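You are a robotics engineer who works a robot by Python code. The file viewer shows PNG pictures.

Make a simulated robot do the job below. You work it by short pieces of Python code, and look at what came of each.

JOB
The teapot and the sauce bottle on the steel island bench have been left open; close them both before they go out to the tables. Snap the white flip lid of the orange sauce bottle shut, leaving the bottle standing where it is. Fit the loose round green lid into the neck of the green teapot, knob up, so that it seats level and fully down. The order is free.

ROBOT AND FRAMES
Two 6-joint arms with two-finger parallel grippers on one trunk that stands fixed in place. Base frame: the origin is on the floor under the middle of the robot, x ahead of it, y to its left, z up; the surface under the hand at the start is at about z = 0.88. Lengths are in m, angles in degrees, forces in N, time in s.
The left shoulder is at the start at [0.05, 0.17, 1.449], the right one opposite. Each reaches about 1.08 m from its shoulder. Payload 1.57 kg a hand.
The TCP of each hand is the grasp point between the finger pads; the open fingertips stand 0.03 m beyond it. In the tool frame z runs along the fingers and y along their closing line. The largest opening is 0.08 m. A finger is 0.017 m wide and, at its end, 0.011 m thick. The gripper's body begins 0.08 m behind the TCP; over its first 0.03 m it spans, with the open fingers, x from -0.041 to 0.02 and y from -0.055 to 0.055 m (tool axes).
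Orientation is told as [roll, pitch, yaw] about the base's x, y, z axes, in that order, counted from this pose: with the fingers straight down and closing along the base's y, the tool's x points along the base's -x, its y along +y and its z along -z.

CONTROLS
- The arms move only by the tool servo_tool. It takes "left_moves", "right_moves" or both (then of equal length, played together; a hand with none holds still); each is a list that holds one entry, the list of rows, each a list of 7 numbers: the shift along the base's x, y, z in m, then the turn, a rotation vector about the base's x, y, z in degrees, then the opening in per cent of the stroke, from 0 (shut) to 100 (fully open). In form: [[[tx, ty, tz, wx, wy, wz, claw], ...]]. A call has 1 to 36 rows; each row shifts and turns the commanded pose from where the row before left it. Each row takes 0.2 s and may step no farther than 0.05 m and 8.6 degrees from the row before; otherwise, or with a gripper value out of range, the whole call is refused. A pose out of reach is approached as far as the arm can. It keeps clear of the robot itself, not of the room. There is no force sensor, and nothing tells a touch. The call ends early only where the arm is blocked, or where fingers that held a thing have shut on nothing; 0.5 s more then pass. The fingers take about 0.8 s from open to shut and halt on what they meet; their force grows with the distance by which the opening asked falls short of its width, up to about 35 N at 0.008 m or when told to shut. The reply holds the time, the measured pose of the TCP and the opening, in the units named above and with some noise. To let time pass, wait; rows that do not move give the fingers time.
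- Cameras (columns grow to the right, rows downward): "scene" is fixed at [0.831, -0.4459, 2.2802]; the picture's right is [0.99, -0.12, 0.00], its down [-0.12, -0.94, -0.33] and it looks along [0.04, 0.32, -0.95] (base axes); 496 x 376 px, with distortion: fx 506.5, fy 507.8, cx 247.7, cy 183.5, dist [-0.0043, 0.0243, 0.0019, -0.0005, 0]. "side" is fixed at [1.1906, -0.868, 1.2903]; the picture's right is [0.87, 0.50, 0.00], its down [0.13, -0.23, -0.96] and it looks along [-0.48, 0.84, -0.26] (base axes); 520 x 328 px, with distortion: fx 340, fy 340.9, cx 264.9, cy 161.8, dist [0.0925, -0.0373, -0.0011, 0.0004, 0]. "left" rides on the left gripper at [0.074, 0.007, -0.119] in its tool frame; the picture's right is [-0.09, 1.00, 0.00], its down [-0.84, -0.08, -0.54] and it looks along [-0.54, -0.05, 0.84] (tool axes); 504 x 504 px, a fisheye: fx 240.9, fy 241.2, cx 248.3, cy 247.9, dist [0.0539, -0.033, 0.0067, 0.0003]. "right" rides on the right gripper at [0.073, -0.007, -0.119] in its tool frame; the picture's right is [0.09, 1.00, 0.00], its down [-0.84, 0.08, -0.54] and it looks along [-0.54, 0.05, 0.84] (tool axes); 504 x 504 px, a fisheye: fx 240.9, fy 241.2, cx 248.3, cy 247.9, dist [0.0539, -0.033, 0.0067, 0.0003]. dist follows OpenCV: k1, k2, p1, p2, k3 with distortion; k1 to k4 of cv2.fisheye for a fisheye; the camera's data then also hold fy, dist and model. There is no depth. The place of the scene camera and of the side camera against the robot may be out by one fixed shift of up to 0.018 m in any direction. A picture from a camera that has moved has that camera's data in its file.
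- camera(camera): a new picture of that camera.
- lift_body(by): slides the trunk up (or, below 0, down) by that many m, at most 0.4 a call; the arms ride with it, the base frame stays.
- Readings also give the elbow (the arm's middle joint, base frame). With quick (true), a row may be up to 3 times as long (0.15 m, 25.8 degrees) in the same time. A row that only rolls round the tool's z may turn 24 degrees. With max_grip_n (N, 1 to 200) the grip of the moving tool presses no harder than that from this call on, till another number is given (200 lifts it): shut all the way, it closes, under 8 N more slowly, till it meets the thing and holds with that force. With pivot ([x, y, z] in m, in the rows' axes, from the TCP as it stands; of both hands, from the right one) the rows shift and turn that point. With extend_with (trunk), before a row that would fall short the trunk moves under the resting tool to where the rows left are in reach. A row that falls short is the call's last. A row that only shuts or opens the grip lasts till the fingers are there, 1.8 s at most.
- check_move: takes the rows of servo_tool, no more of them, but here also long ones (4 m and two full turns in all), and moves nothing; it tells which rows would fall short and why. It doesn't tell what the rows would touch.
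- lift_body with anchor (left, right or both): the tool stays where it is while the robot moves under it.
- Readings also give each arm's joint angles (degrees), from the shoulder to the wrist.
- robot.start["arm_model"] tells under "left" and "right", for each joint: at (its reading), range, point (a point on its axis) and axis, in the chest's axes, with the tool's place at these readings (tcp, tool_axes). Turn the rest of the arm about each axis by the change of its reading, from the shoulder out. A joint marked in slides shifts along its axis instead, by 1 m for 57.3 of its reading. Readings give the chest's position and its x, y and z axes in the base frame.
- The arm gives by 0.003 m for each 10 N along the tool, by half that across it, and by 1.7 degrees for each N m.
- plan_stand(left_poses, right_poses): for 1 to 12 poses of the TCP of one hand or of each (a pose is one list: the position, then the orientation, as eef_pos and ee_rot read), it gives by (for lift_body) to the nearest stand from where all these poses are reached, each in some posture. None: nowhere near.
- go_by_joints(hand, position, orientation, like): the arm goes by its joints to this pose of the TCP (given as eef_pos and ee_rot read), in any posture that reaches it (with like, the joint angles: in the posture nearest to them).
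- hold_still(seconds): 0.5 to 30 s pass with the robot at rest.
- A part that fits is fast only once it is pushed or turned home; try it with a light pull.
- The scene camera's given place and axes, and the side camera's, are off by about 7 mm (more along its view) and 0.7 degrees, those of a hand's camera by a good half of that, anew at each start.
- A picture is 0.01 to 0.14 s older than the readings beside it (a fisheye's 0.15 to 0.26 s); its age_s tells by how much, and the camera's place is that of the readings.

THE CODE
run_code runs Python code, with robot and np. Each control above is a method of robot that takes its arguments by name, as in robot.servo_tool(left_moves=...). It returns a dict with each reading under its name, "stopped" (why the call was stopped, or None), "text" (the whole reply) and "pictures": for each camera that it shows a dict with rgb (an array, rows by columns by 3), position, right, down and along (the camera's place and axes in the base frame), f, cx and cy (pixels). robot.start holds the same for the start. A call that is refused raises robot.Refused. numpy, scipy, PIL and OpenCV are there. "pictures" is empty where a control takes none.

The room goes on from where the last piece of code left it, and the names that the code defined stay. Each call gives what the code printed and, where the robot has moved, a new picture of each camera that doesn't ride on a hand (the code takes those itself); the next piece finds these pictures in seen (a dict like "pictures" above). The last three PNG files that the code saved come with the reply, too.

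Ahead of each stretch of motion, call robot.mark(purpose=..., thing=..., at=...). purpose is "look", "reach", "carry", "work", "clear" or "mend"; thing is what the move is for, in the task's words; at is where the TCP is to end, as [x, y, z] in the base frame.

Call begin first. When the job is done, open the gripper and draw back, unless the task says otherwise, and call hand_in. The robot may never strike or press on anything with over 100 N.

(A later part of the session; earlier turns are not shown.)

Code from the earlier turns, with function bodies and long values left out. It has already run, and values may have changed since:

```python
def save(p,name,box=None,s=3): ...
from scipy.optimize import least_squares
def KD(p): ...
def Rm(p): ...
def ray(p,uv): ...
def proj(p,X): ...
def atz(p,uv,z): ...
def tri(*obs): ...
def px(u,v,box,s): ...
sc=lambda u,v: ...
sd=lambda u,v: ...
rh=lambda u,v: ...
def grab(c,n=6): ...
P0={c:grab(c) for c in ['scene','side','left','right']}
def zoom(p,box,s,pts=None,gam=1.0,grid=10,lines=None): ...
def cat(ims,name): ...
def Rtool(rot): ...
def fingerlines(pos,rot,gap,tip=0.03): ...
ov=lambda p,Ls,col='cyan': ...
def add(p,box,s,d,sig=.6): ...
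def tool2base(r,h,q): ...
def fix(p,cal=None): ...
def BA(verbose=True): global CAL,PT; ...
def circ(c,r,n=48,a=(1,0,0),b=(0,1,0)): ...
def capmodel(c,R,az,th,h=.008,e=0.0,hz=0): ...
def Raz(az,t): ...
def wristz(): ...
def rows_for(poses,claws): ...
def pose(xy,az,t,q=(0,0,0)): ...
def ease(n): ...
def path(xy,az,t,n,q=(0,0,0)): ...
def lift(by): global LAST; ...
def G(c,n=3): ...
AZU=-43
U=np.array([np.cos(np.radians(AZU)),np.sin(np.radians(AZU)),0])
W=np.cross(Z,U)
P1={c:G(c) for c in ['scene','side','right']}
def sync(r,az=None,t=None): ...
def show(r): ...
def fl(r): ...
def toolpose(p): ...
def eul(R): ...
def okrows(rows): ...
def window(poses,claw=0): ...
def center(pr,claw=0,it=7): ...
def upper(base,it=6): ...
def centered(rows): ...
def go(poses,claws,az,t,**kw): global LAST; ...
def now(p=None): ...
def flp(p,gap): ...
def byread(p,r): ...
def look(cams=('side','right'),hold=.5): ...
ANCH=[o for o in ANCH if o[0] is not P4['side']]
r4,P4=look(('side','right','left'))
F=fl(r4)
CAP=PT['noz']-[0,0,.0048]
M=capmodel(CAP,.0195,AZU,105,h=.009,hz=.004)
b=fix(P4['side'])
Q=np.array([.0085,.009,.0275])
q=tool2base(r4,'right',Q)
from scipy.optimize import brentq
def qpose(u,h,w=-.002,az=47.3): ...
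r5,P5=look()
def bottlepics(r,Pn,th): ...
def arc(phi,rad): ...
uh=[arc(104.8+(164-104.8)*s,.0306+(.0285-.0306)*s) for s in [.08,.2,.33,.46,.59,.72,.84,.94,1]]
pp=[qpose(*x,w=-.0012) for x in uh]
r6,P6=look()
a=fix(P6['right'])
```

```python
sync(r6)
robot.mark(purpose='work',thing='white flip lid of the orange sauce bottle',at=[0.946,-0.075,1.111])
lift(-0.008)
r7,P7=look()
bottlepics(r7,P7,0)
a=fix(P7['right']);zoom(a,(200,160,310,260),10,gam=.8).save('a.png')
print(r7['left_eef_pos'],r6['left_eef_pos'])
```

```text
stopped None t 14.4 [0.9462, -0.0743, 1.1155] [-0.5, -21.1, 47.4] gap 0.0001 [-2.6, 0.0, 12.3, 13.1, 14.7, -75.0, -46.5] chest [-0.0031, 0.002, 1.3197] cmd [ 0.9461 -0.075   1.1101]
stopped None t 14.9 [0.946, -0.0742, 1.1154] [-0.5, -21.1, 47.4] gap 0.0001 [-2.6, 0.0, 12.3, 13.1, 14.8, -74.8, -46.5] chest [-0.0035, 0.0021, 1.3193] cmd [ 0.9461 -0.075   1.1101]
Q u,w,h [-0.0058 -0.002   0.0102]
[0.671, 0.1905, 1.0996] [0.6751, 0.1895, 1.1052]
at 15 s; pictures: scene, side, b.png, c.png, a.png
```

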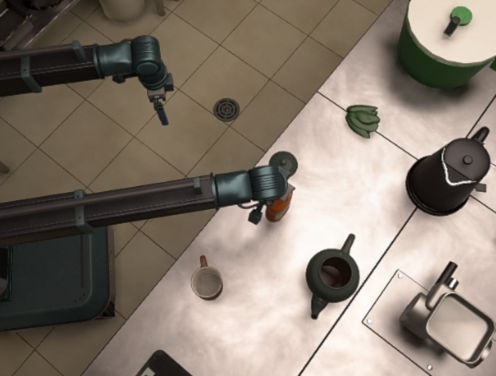

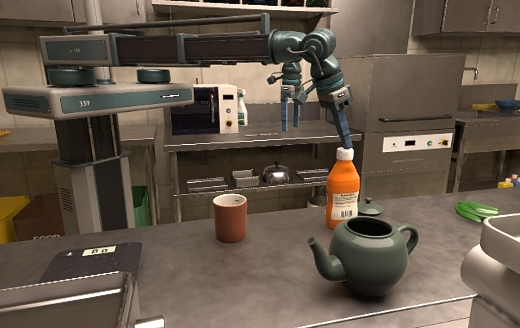

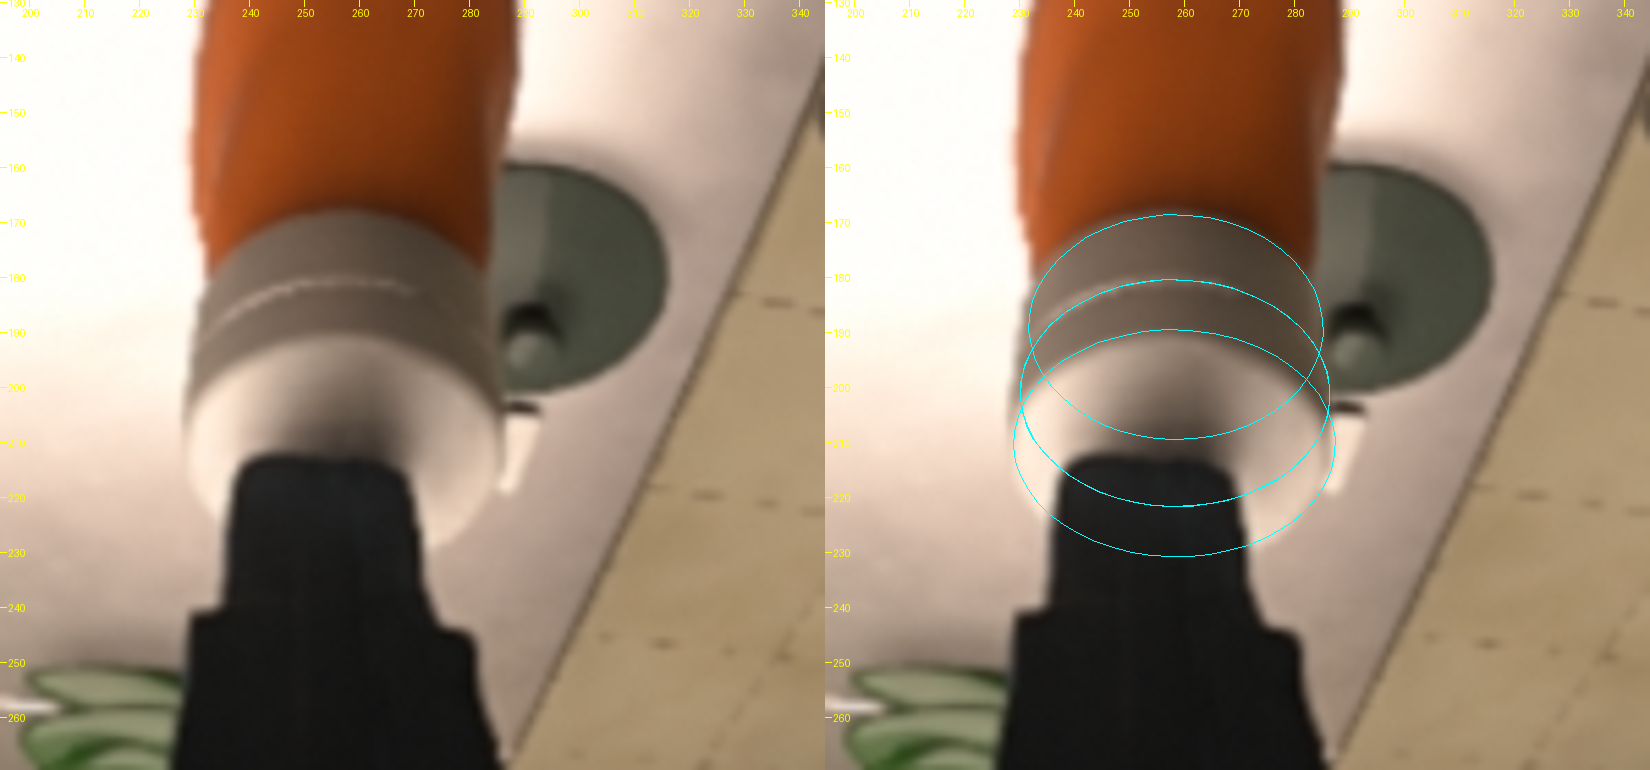

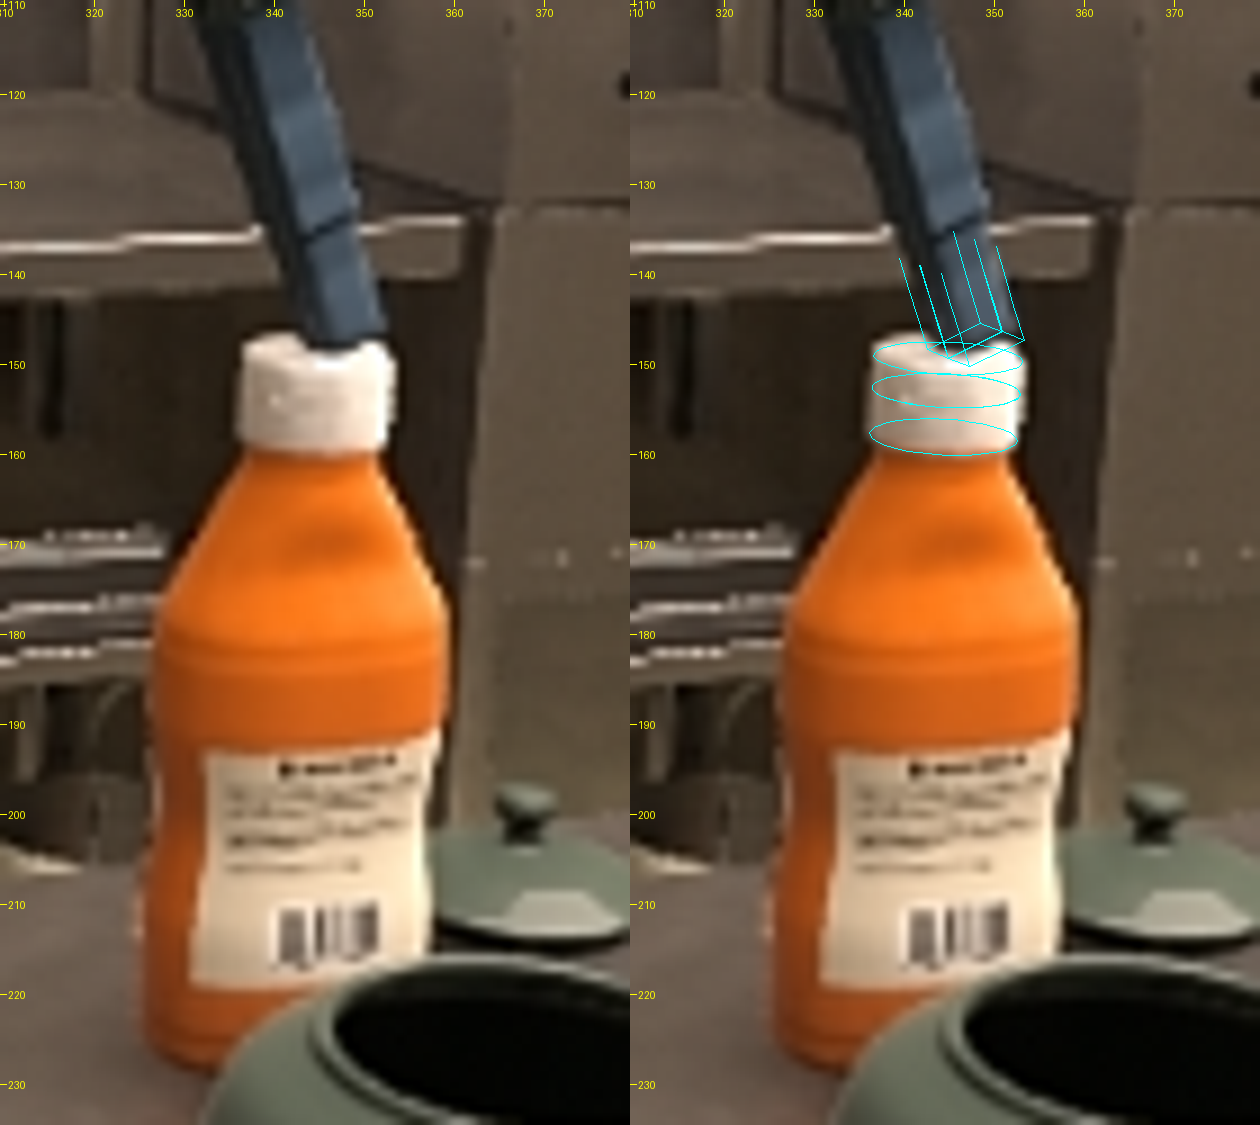

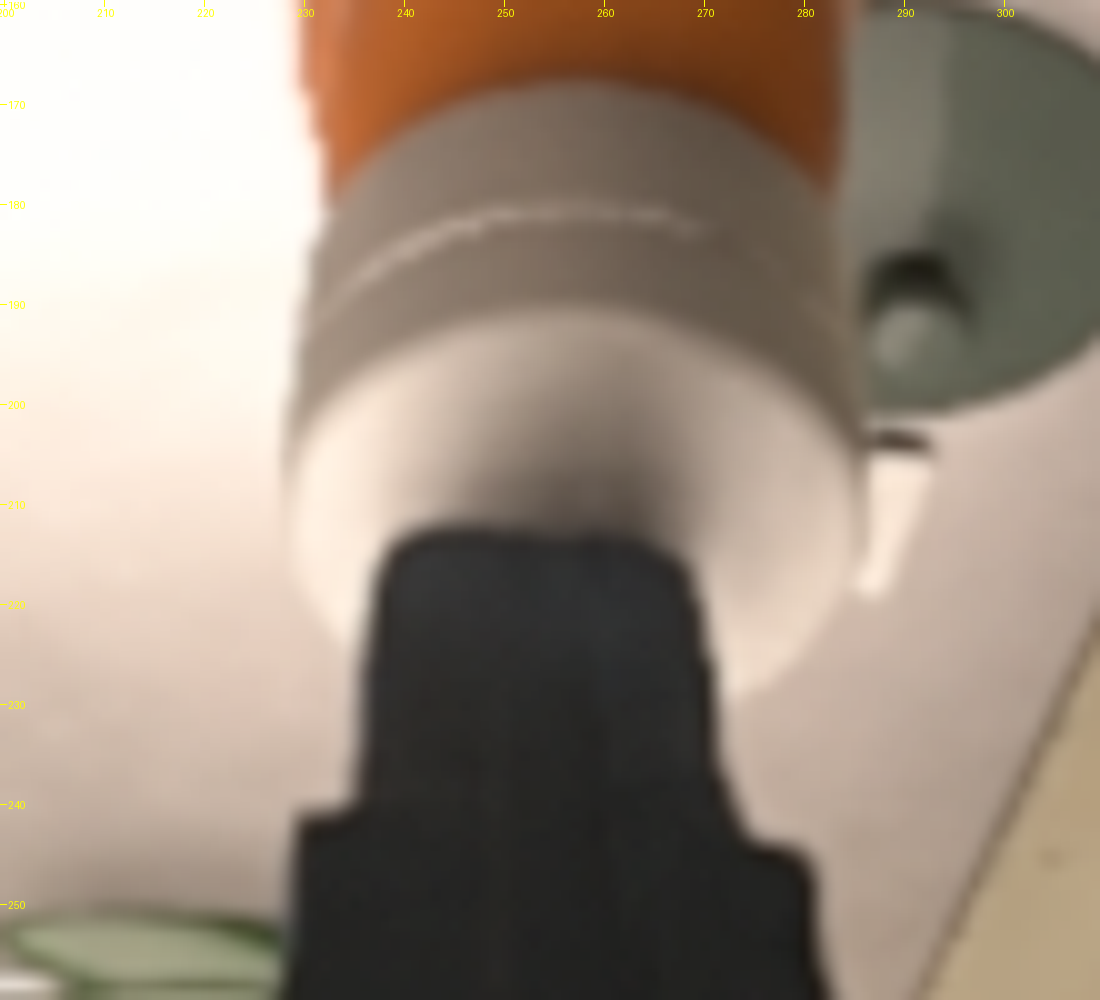

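```python
robot.mark(purpose='clear',thing='white flip lid of the orange sauce bottle',at=[0.946,-0.075,1.132])
lift(0.022)
r8,P8=look()
bottlepics(r8,P8,0)
a=fix(P8['right']);zoom(a,(200,140,310,240),10,gam=.8).save('a.png')
sync(r8)
K=np.array([0,0,.020])
for t in (33,35,37,39,41):
    out=[]
    for ex in (0,.005,.01,.015,.02):
        out.append(okrows(rows_for(path(PT['neck']+[ex,0,0],0,t,12,K),0)))
    print(t,out)
print(robot.check_move(right_moves=[rows_for(path(PT['neck'],0,33,12,K),0)])['text'])
print(robot.check_move(right_moves=[rows_for(path(PT['knob'],0,38,12,K),50)])['text'])
```

```text
stopped None t 15.7 [0.9458, -0.0749, 1.1325] [-0.3, -20.2, 47.2] gap 0.0001 [-2.7, 0.0, 12.3, 13.1, 14.3, -75.6, -46.3] chest [0.0014, -0.0001, 1.3415] cmd [ 0.9461 -0.075   1.1321]
stopped None t 16.2 [0.9463, -0.0736, 1.1325] [-0.2, -20.1, 47.2] gap 0.0001 [-2.7, 0.0, 12.3, 13.1, 14.3, -75.6, -46.3] chest [0.0017, 0.0001, 1.3398] cmd [ 0.9461 -0.075   1.1321]
Q u,w,h [-0.0061 -0.0018  0.0273]
33 [False, False, False, False, False]
35 [False, False, False, False, False]
37 [True, False, False, False, False]
39 [True, True, False, False, False]
41 [True, True, True, True, False]
right hand would fall short: row 9, 10, 12 (row 9: joint 2, 3 at its end (1 is at the shoulder); short by 0.011 m and 2.0 degrees; no clear posture reaches the last pose from here; with extend_with the robot looks for a place from which the rows are in reach)
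every row is in reach
at 16 s; pictures: scene, side, b.png, c.png, a.png
```

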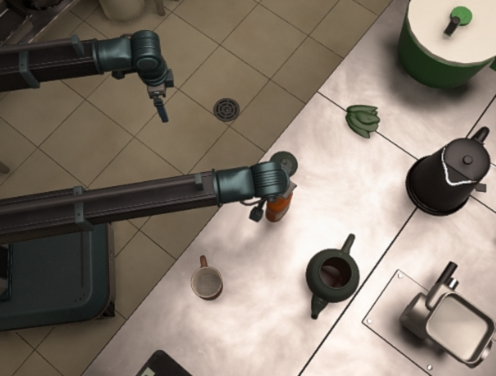

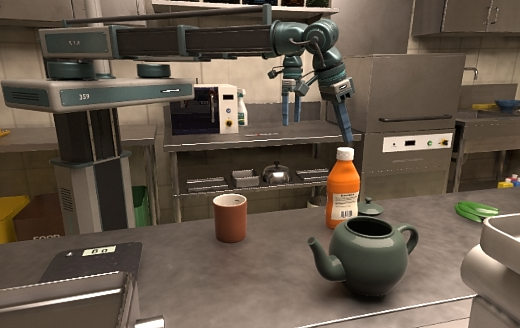

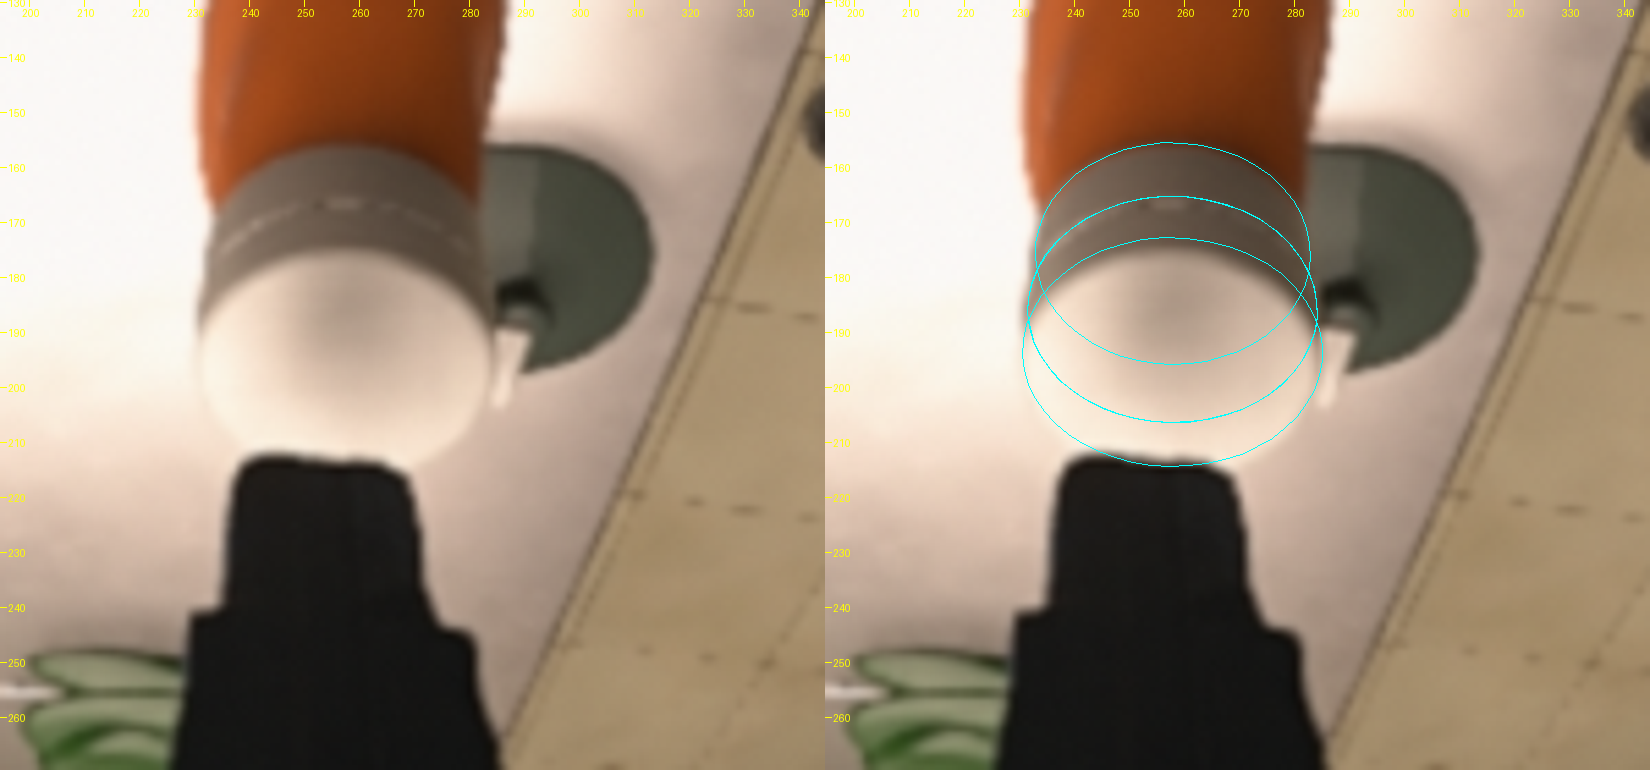

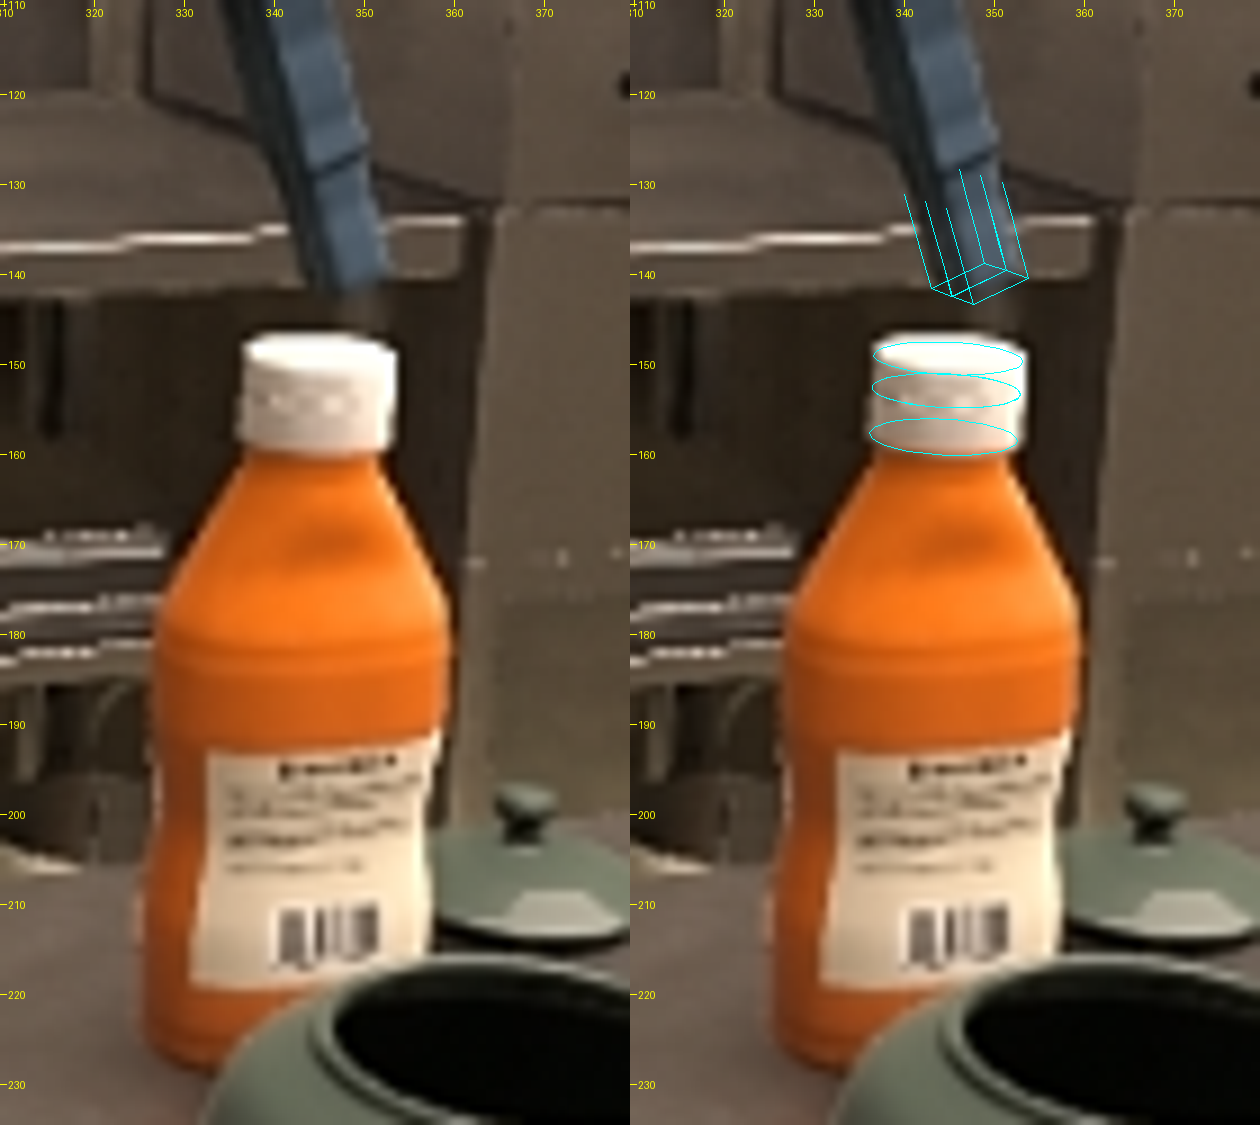

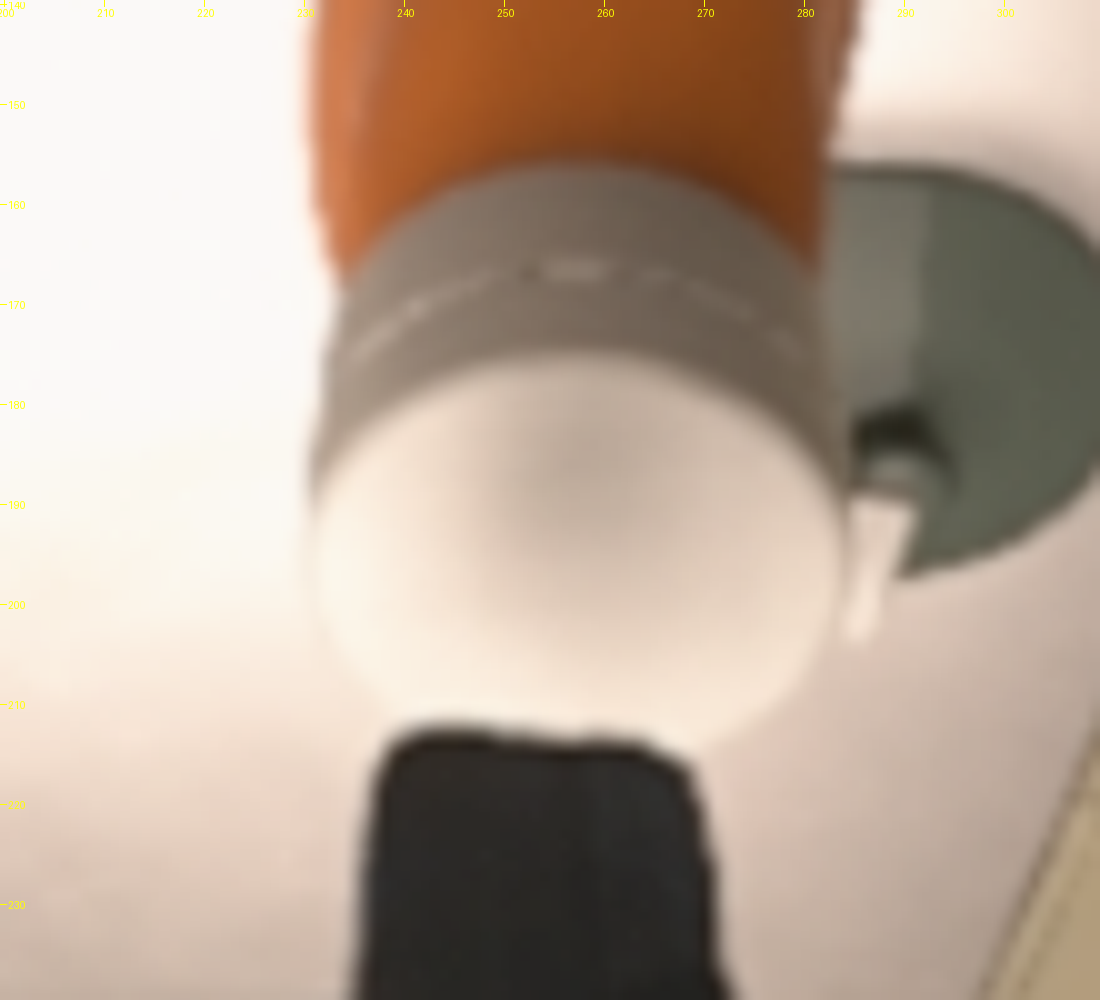

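```python
TILT=41.
KN=PT['knob'].copy()
tgt=KN-Raz(0,TILT)@K
robot.mark(purpose='reach',thing='knob of the loose round green lid',at=[float(v) for v in tgt.round(3)])
ps=path(KN,0,TILT,12,K)
go(ps,55,0,TILT)
r9,P9=look(('side','right','scene'))
print('K',tool2base(r9,'right',K))
F=fl(r9);a=fix(P9['right']);b=fix(P9['side'])
zoom(a,(0,0,504,504),2.5,grid=20,pts=proj(a,np.array(list(PT.values())))).save('a.png')
zoom(a,(90,30,310,200),7,pts=proj(a,np.array(list(PT.values())))).save('b.png')
```

```text
z offsets [-0.4, -0.4, 0.3, 0.2, 1.3, 0.9, 0.9, 0.5, 0.8, 0.8, 0.8, 0.4]
stopped None t 19.2 [0.9691, 0.0604, 1.1737] [-0.1, -41.1, 0.3] gap 0.044 [-16.6, 0.0, 11.2, 12.0, -13.9, -50.8, 21.2] chest [0.0016, 0.0005, 1.3398] cmd [0.9682 0.061  1.1731]
stopped None t 19.7 [0.9692, 0.0603, 1.1737] [-0.1, -41.1, 0.4] gap 0.044 [-16.6, 0.0, 11.2, 12.0, -13.8, -50.8, 21.2] chest [0.0017, 0.0005, 1.3398] cmd [0.9682 0.061  1.1731]
K [0.98234741 0.06035688 1.15862876]
at 20 s; pictures: scene, side, a.png, b.png
```

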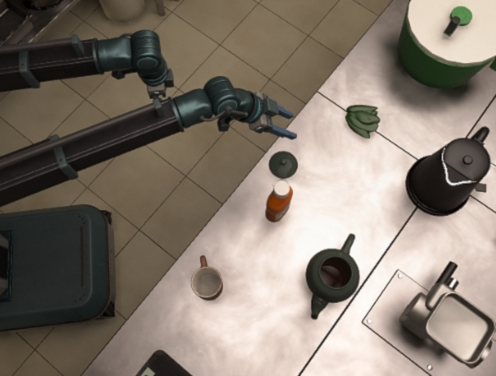

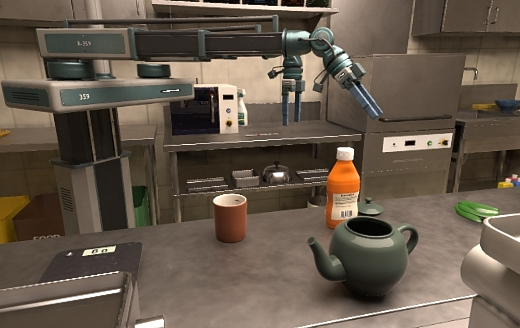

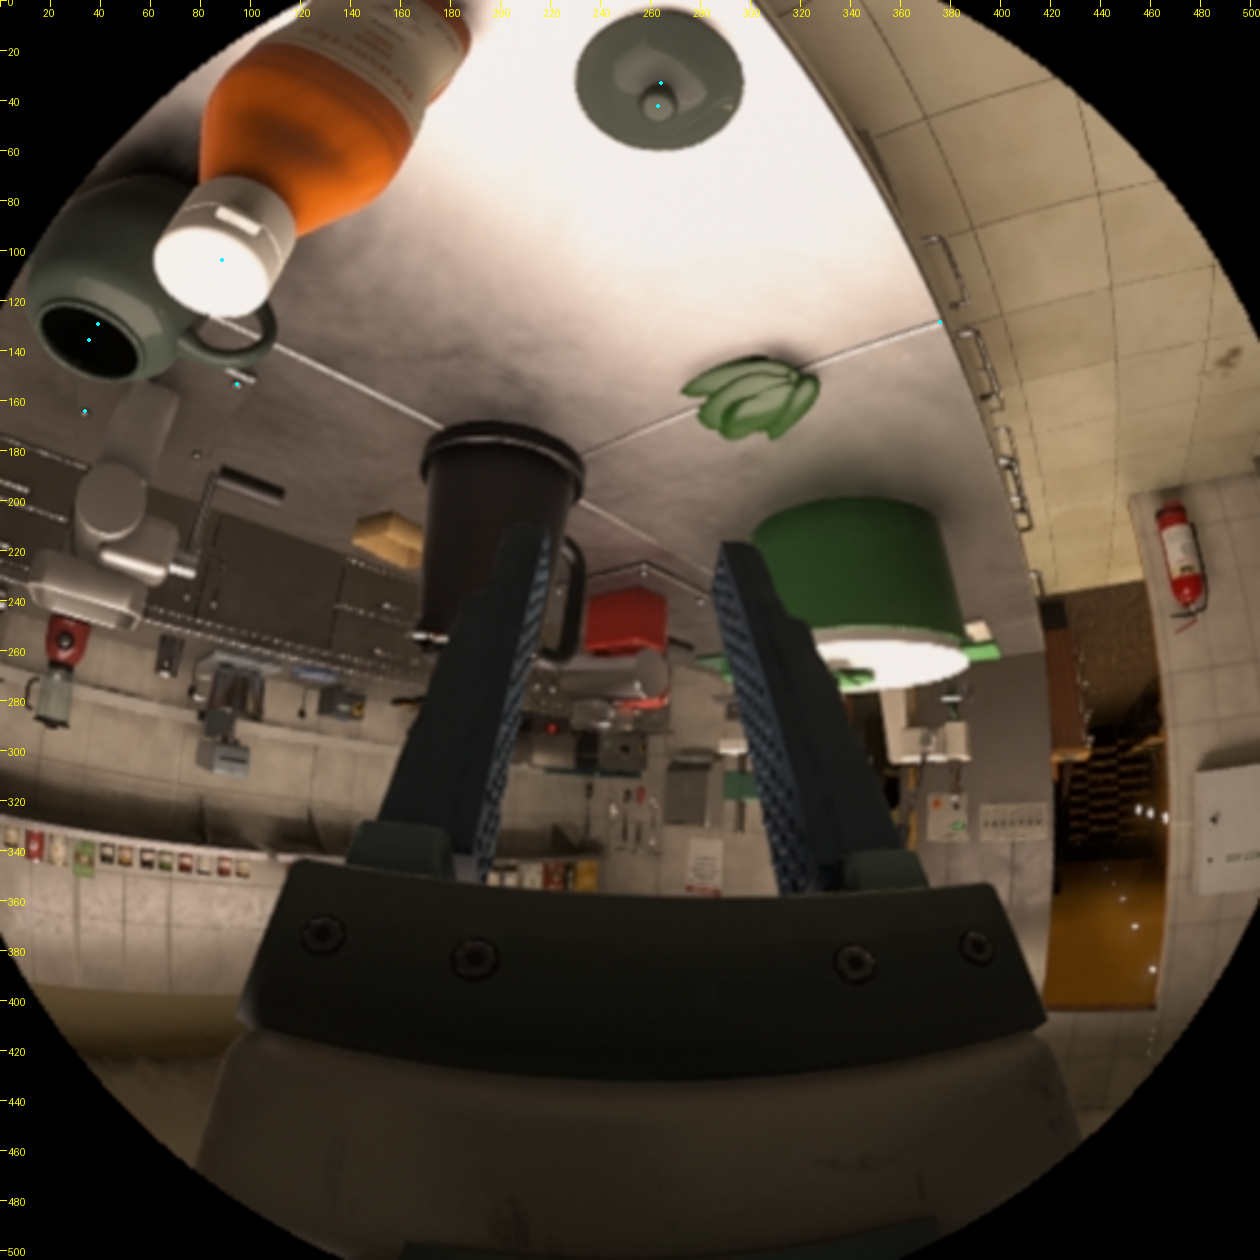

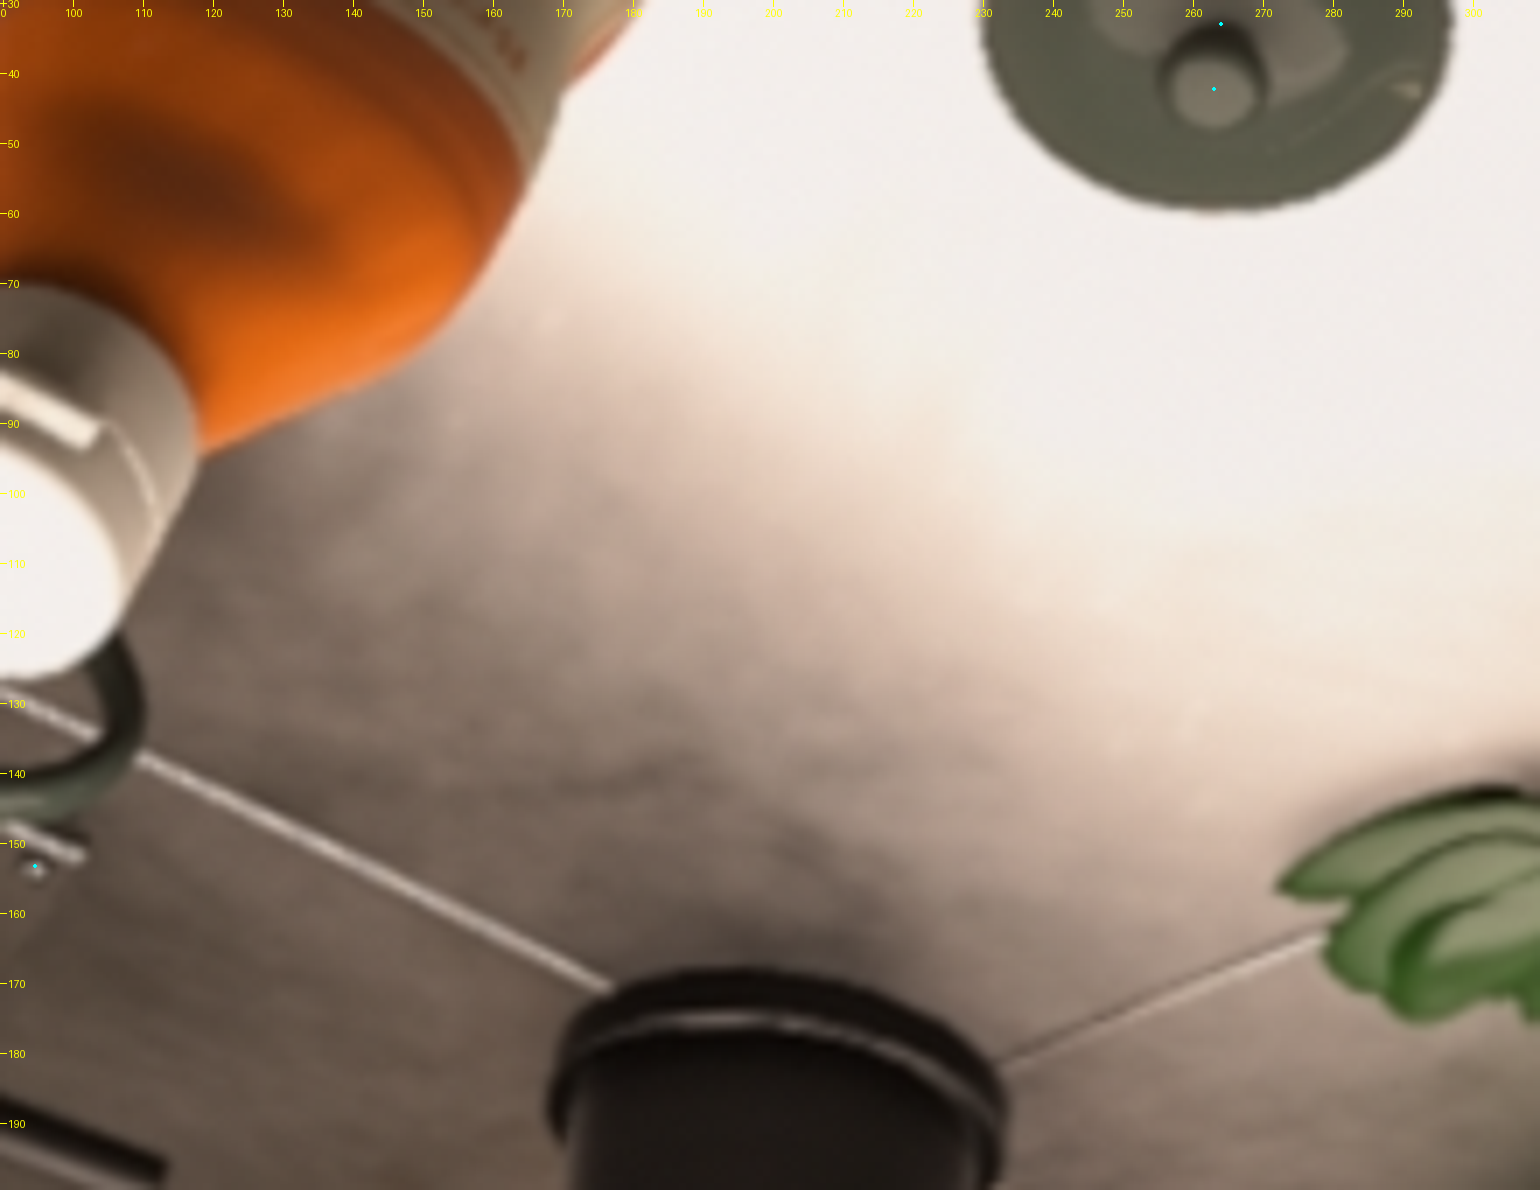

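```python
sync(r9)
lift(-0.217)
r10,P10=look(('side','right','scene','left'))
print('K',tool2base(r10,'right',K))
F=fl(r10);a=fix(P10['right']);b=fix(P10['side'])
zoom(a,(0,0,504,504),2.5,grid=20,pts=proj(a,np.array(list(PT.values())))).save('a.png')
zoom(a,(170,110,340,260),8,pts=proj(a,np.array([PT['knob'],PT['lid'],tool2base(r10,'right',K)])),lines=ov(a,F)).save('b.png')
s=fix(P10['scene'])
cat([zoom(b,(330,160,400,230),11,lines=ov(b,F)),zoom(s,(240,125,310,195),11,lines=ov(s,F))],'c.png')
```

```text
stopped None t 22.5 [0.9672, 0.0619, 0.9541] [-0.1, -41.1, 0.4] gap 0.044 [-16.6, 0.0, 11.2, 12.0, -13.8, -50.8, 21.2] chest [0.0025, 0.0004, 1.124] cmd [0.9692 0.0603 0.9567]
stopped None t 23.0 [0.969, 0.0607, 0.9567] [-0.2, -40.9, 0.3] gap 0.044 [-16.6, 0.0, 11.2, 12.0, -13.8, -50.8, 21.2] chest [0.0032, 0.0008, 1.1241] cmd [0.9692 0.0603 0.9567]
K [0.98209492 0.06069875 0.94158302]
at 23 s; pictures: scene, side, a.png, b.png, c.png
```

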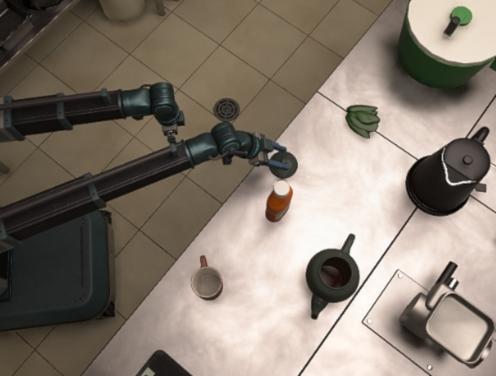

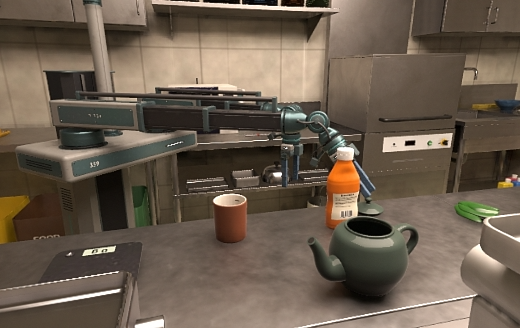

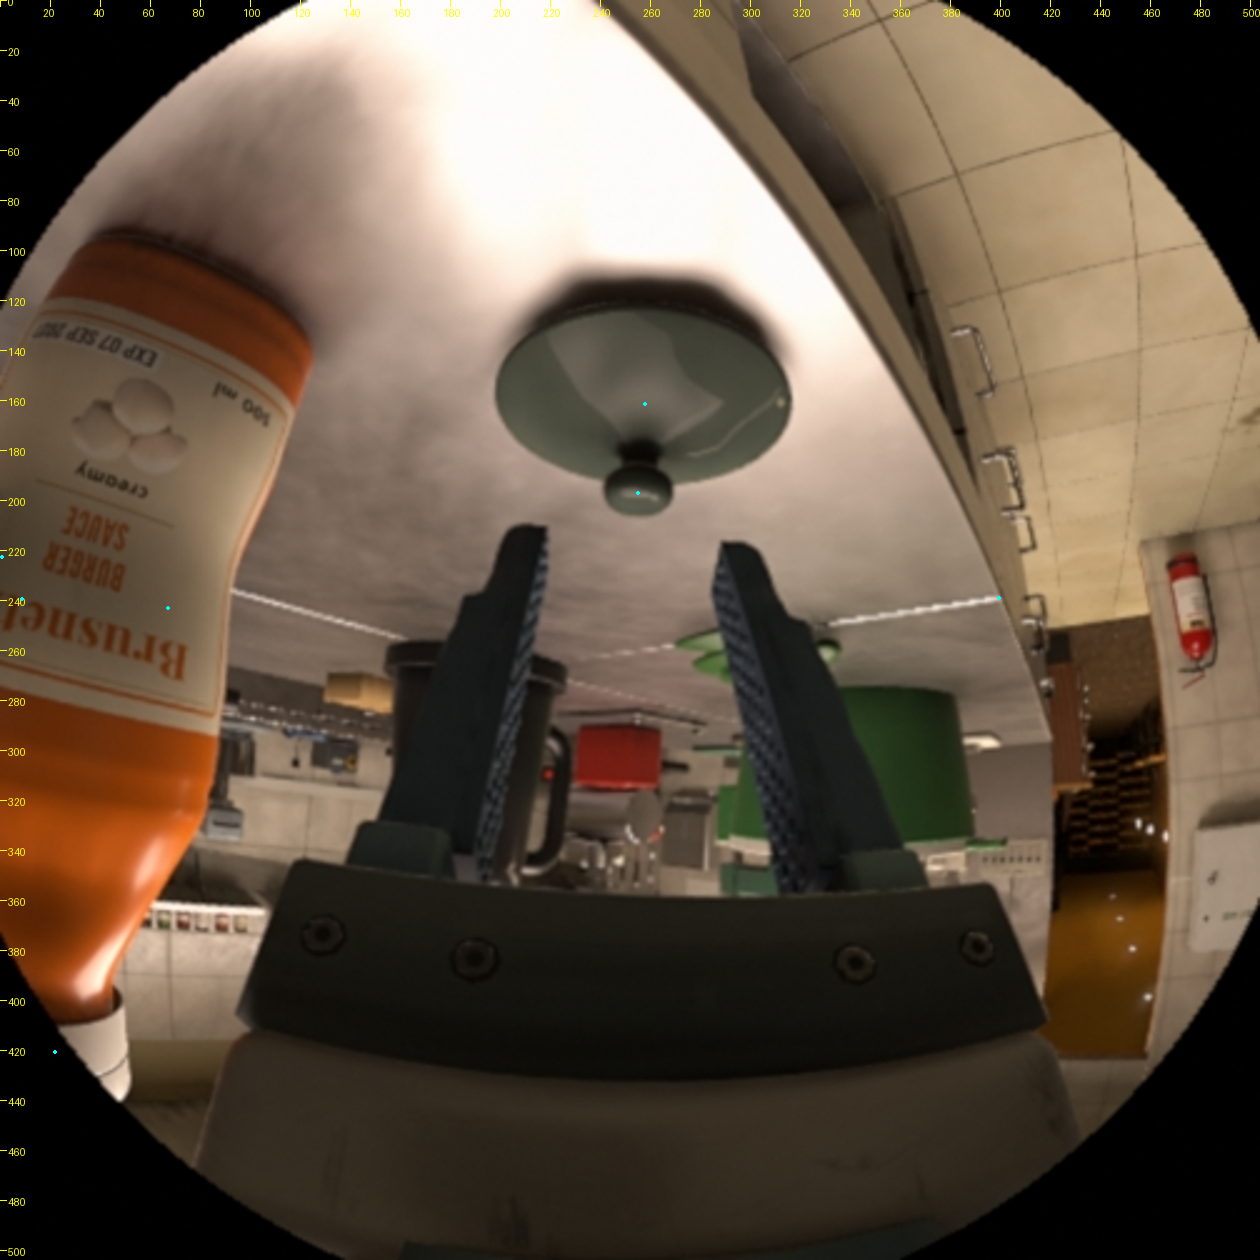

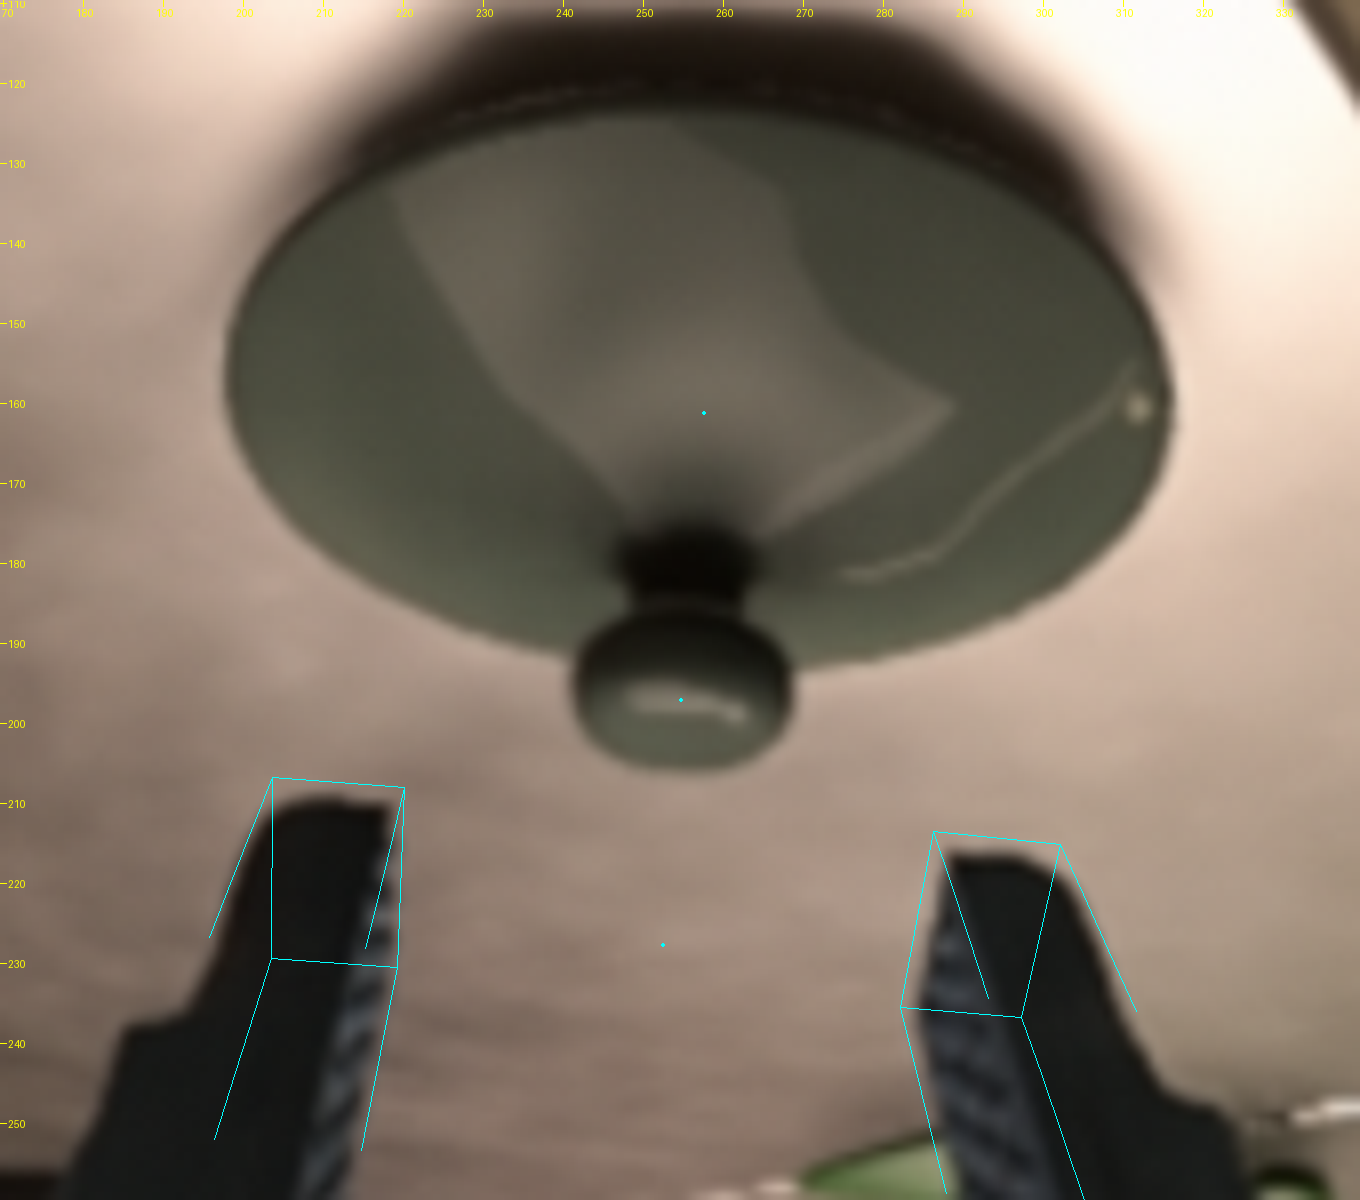

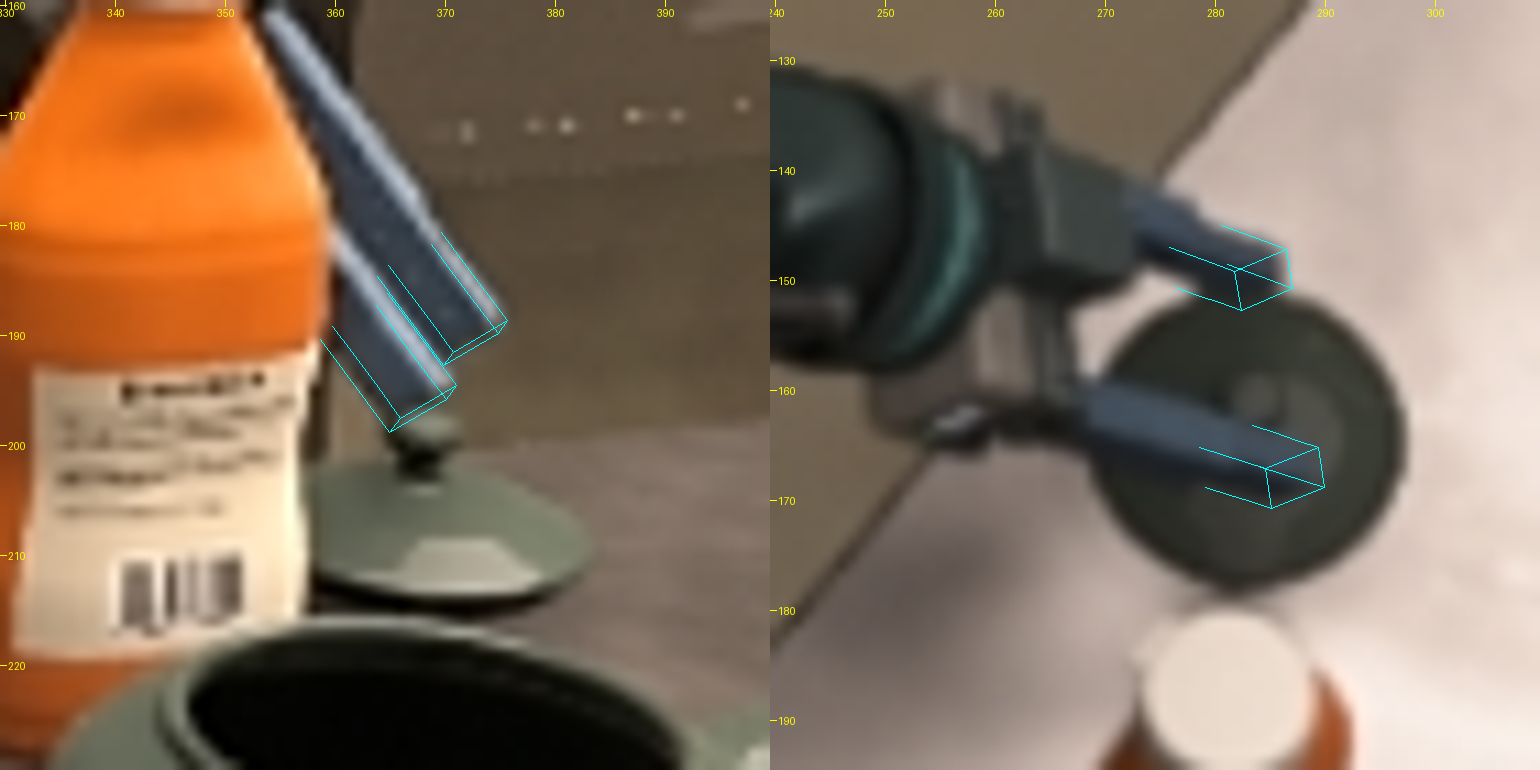

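```python
from scipy.ndimage import map_coordinates, gaussian_filter
def edgepts(p,C,sign,rng=3,mask=None,minstep=4):
    # sign +1: brighter outside the circle
    g=gaussian_filter(np.array(p['rgb'],float).mean(2),.5);uv=proj(p,C[:-1]);c=uv.mean(0);out=[]
    tg=np.roll(uv,-1,0)-np.roll(uv,1,0);n=np.c_[tg[:,1],-tg[:,0]];n/=np.linalg.norm(n,axis=1)[:,None];n*=np.sign(((uv-c)*n).sum(1))[:,None]
    s=np.linspace(-rng,rng,int(rng*20)+1)
    for q,m in zip(uv,n):
        if mask and not mask(q): continue
        f=lambda o:map_coordinates(g,[q[1]+m[1]*(s+o),q[0]+m[0]*(s+o)],order=1)
        d=sign*(f(.7)-f(-.7));i=d.argmax()
        if d[i]>minstep and 0<i<len(s)-1:
            w=np.clip(d-.6*d[i],0,None)*(abs(s-s[i])<1.5);out.append(q+m*(w@s/w.sum()))
    return np.array(out)
def cdist(p,C,pts):
    uv=proj(p,C);A=uv[:-1];B=uv[1:];d=B-A
    t=np.clip(((pts[:,None]-A)*d).sum(2)/(d*d).sum(1),0,1);e=pts[:,None]-(A+t[...,None]*d);D=np.linalg.norm(e,axis=2);j=D.argmin(1);i=np.arange(len(pts))
    return D[i,j]*np.sign(d[j,0]*e[i,j,1]-d[j,1]*e[i,j,0])
def fitcirc(views,c0,r0):
    f=lambda x:np.concatenate([cdist(p,circ(x[:3],x[3],120),e) for p,e in views])
    o=least_squares(f,[*c0,r0],loss='soft_l1',f_scale=.3,x_scale=.001);return o.x.round(4),round(float(np.median(abs(o.fun))),2)
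a9=fix(P9['right']);a10=fix(P10['right']);sc0=fix(P0['scene']);sd0=fix(P0['side'])
print('knob',tri((a9,px(1213,80,(90,30),7)),(a10,px(683,689,(170,110),8))))
C=circ(PT['lid'],.0425,72)
e9=edgepts(a9,C,1,4);e10=edgepts(a10,C,1,5,mask=lambda q:q[1]>145 and abs(q[0]-255)>18);es=edgepts(sc0,C,1)
print('lid rim hand',fitcirc([(a9,e9),(a10,e10)],PT['lid'],.0425),'all',fitcirc([(a9,e9),(a10,e10),(sc0,es)],PT['lid'],.0425))
LID=fitcirc([(a9,e9),(a10,e10)],PT['lid'],.0425)[0]
C=circ(PT['neck'],.039,72);a1=fix(P1['right'])
vs=[(p,edgepts(p,C,1,3)) for p in (sc0,sd0,a1,a9)]
print('neck inner',fitcirc(vs,PT['neck'],.039),fitcirc(vs[:2],PT['neck'],.039),fitcirc(vs[2:],PT['neck'],.039))
NK=fitcirc(vs,PT['neck'],.039)[0];C=[circ(NK[:3],NK[3]),circ(NK[:3],NK[3]+.005)]
cat([zoom(sd0,(330,200,410,250),9,gam=.7,lines=ov(sd0,C)),zoom(sc0,(305,245,365,305),11,gam=.5,lines=ov(sc0,C))],'a.png')
zoom(a10,(170,100,340,220),8,gam=.5,lines=ov(a10,[circ(LID[:3],LID[3]),circ([*LID[:2],.919],.009),circ([*LID[:2],.906],.005)])).save('b.png')
```

```text
knob (array([0.9795, 0.0608, 0.9195]), [0.0002, 0.0002])
lid rim hand (array([0.98  , 0.0608, 0.8938, 0.0425]), 0.18) all (array([0.9804, 0.0608, 0.8936, 0.0425]), 0.16)
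neck inner (array([ 1.0608, -0.2779,  0.9986,  0.0383]), 0.25) (array([ 1.0606, -0.2773,  0.9979,  0.0384]), 0.14) (array([ 1.0607, -0.2779,  0.9992,  0.0381]), 0.35)
at 23 s; pictures: a.png, b.png
```

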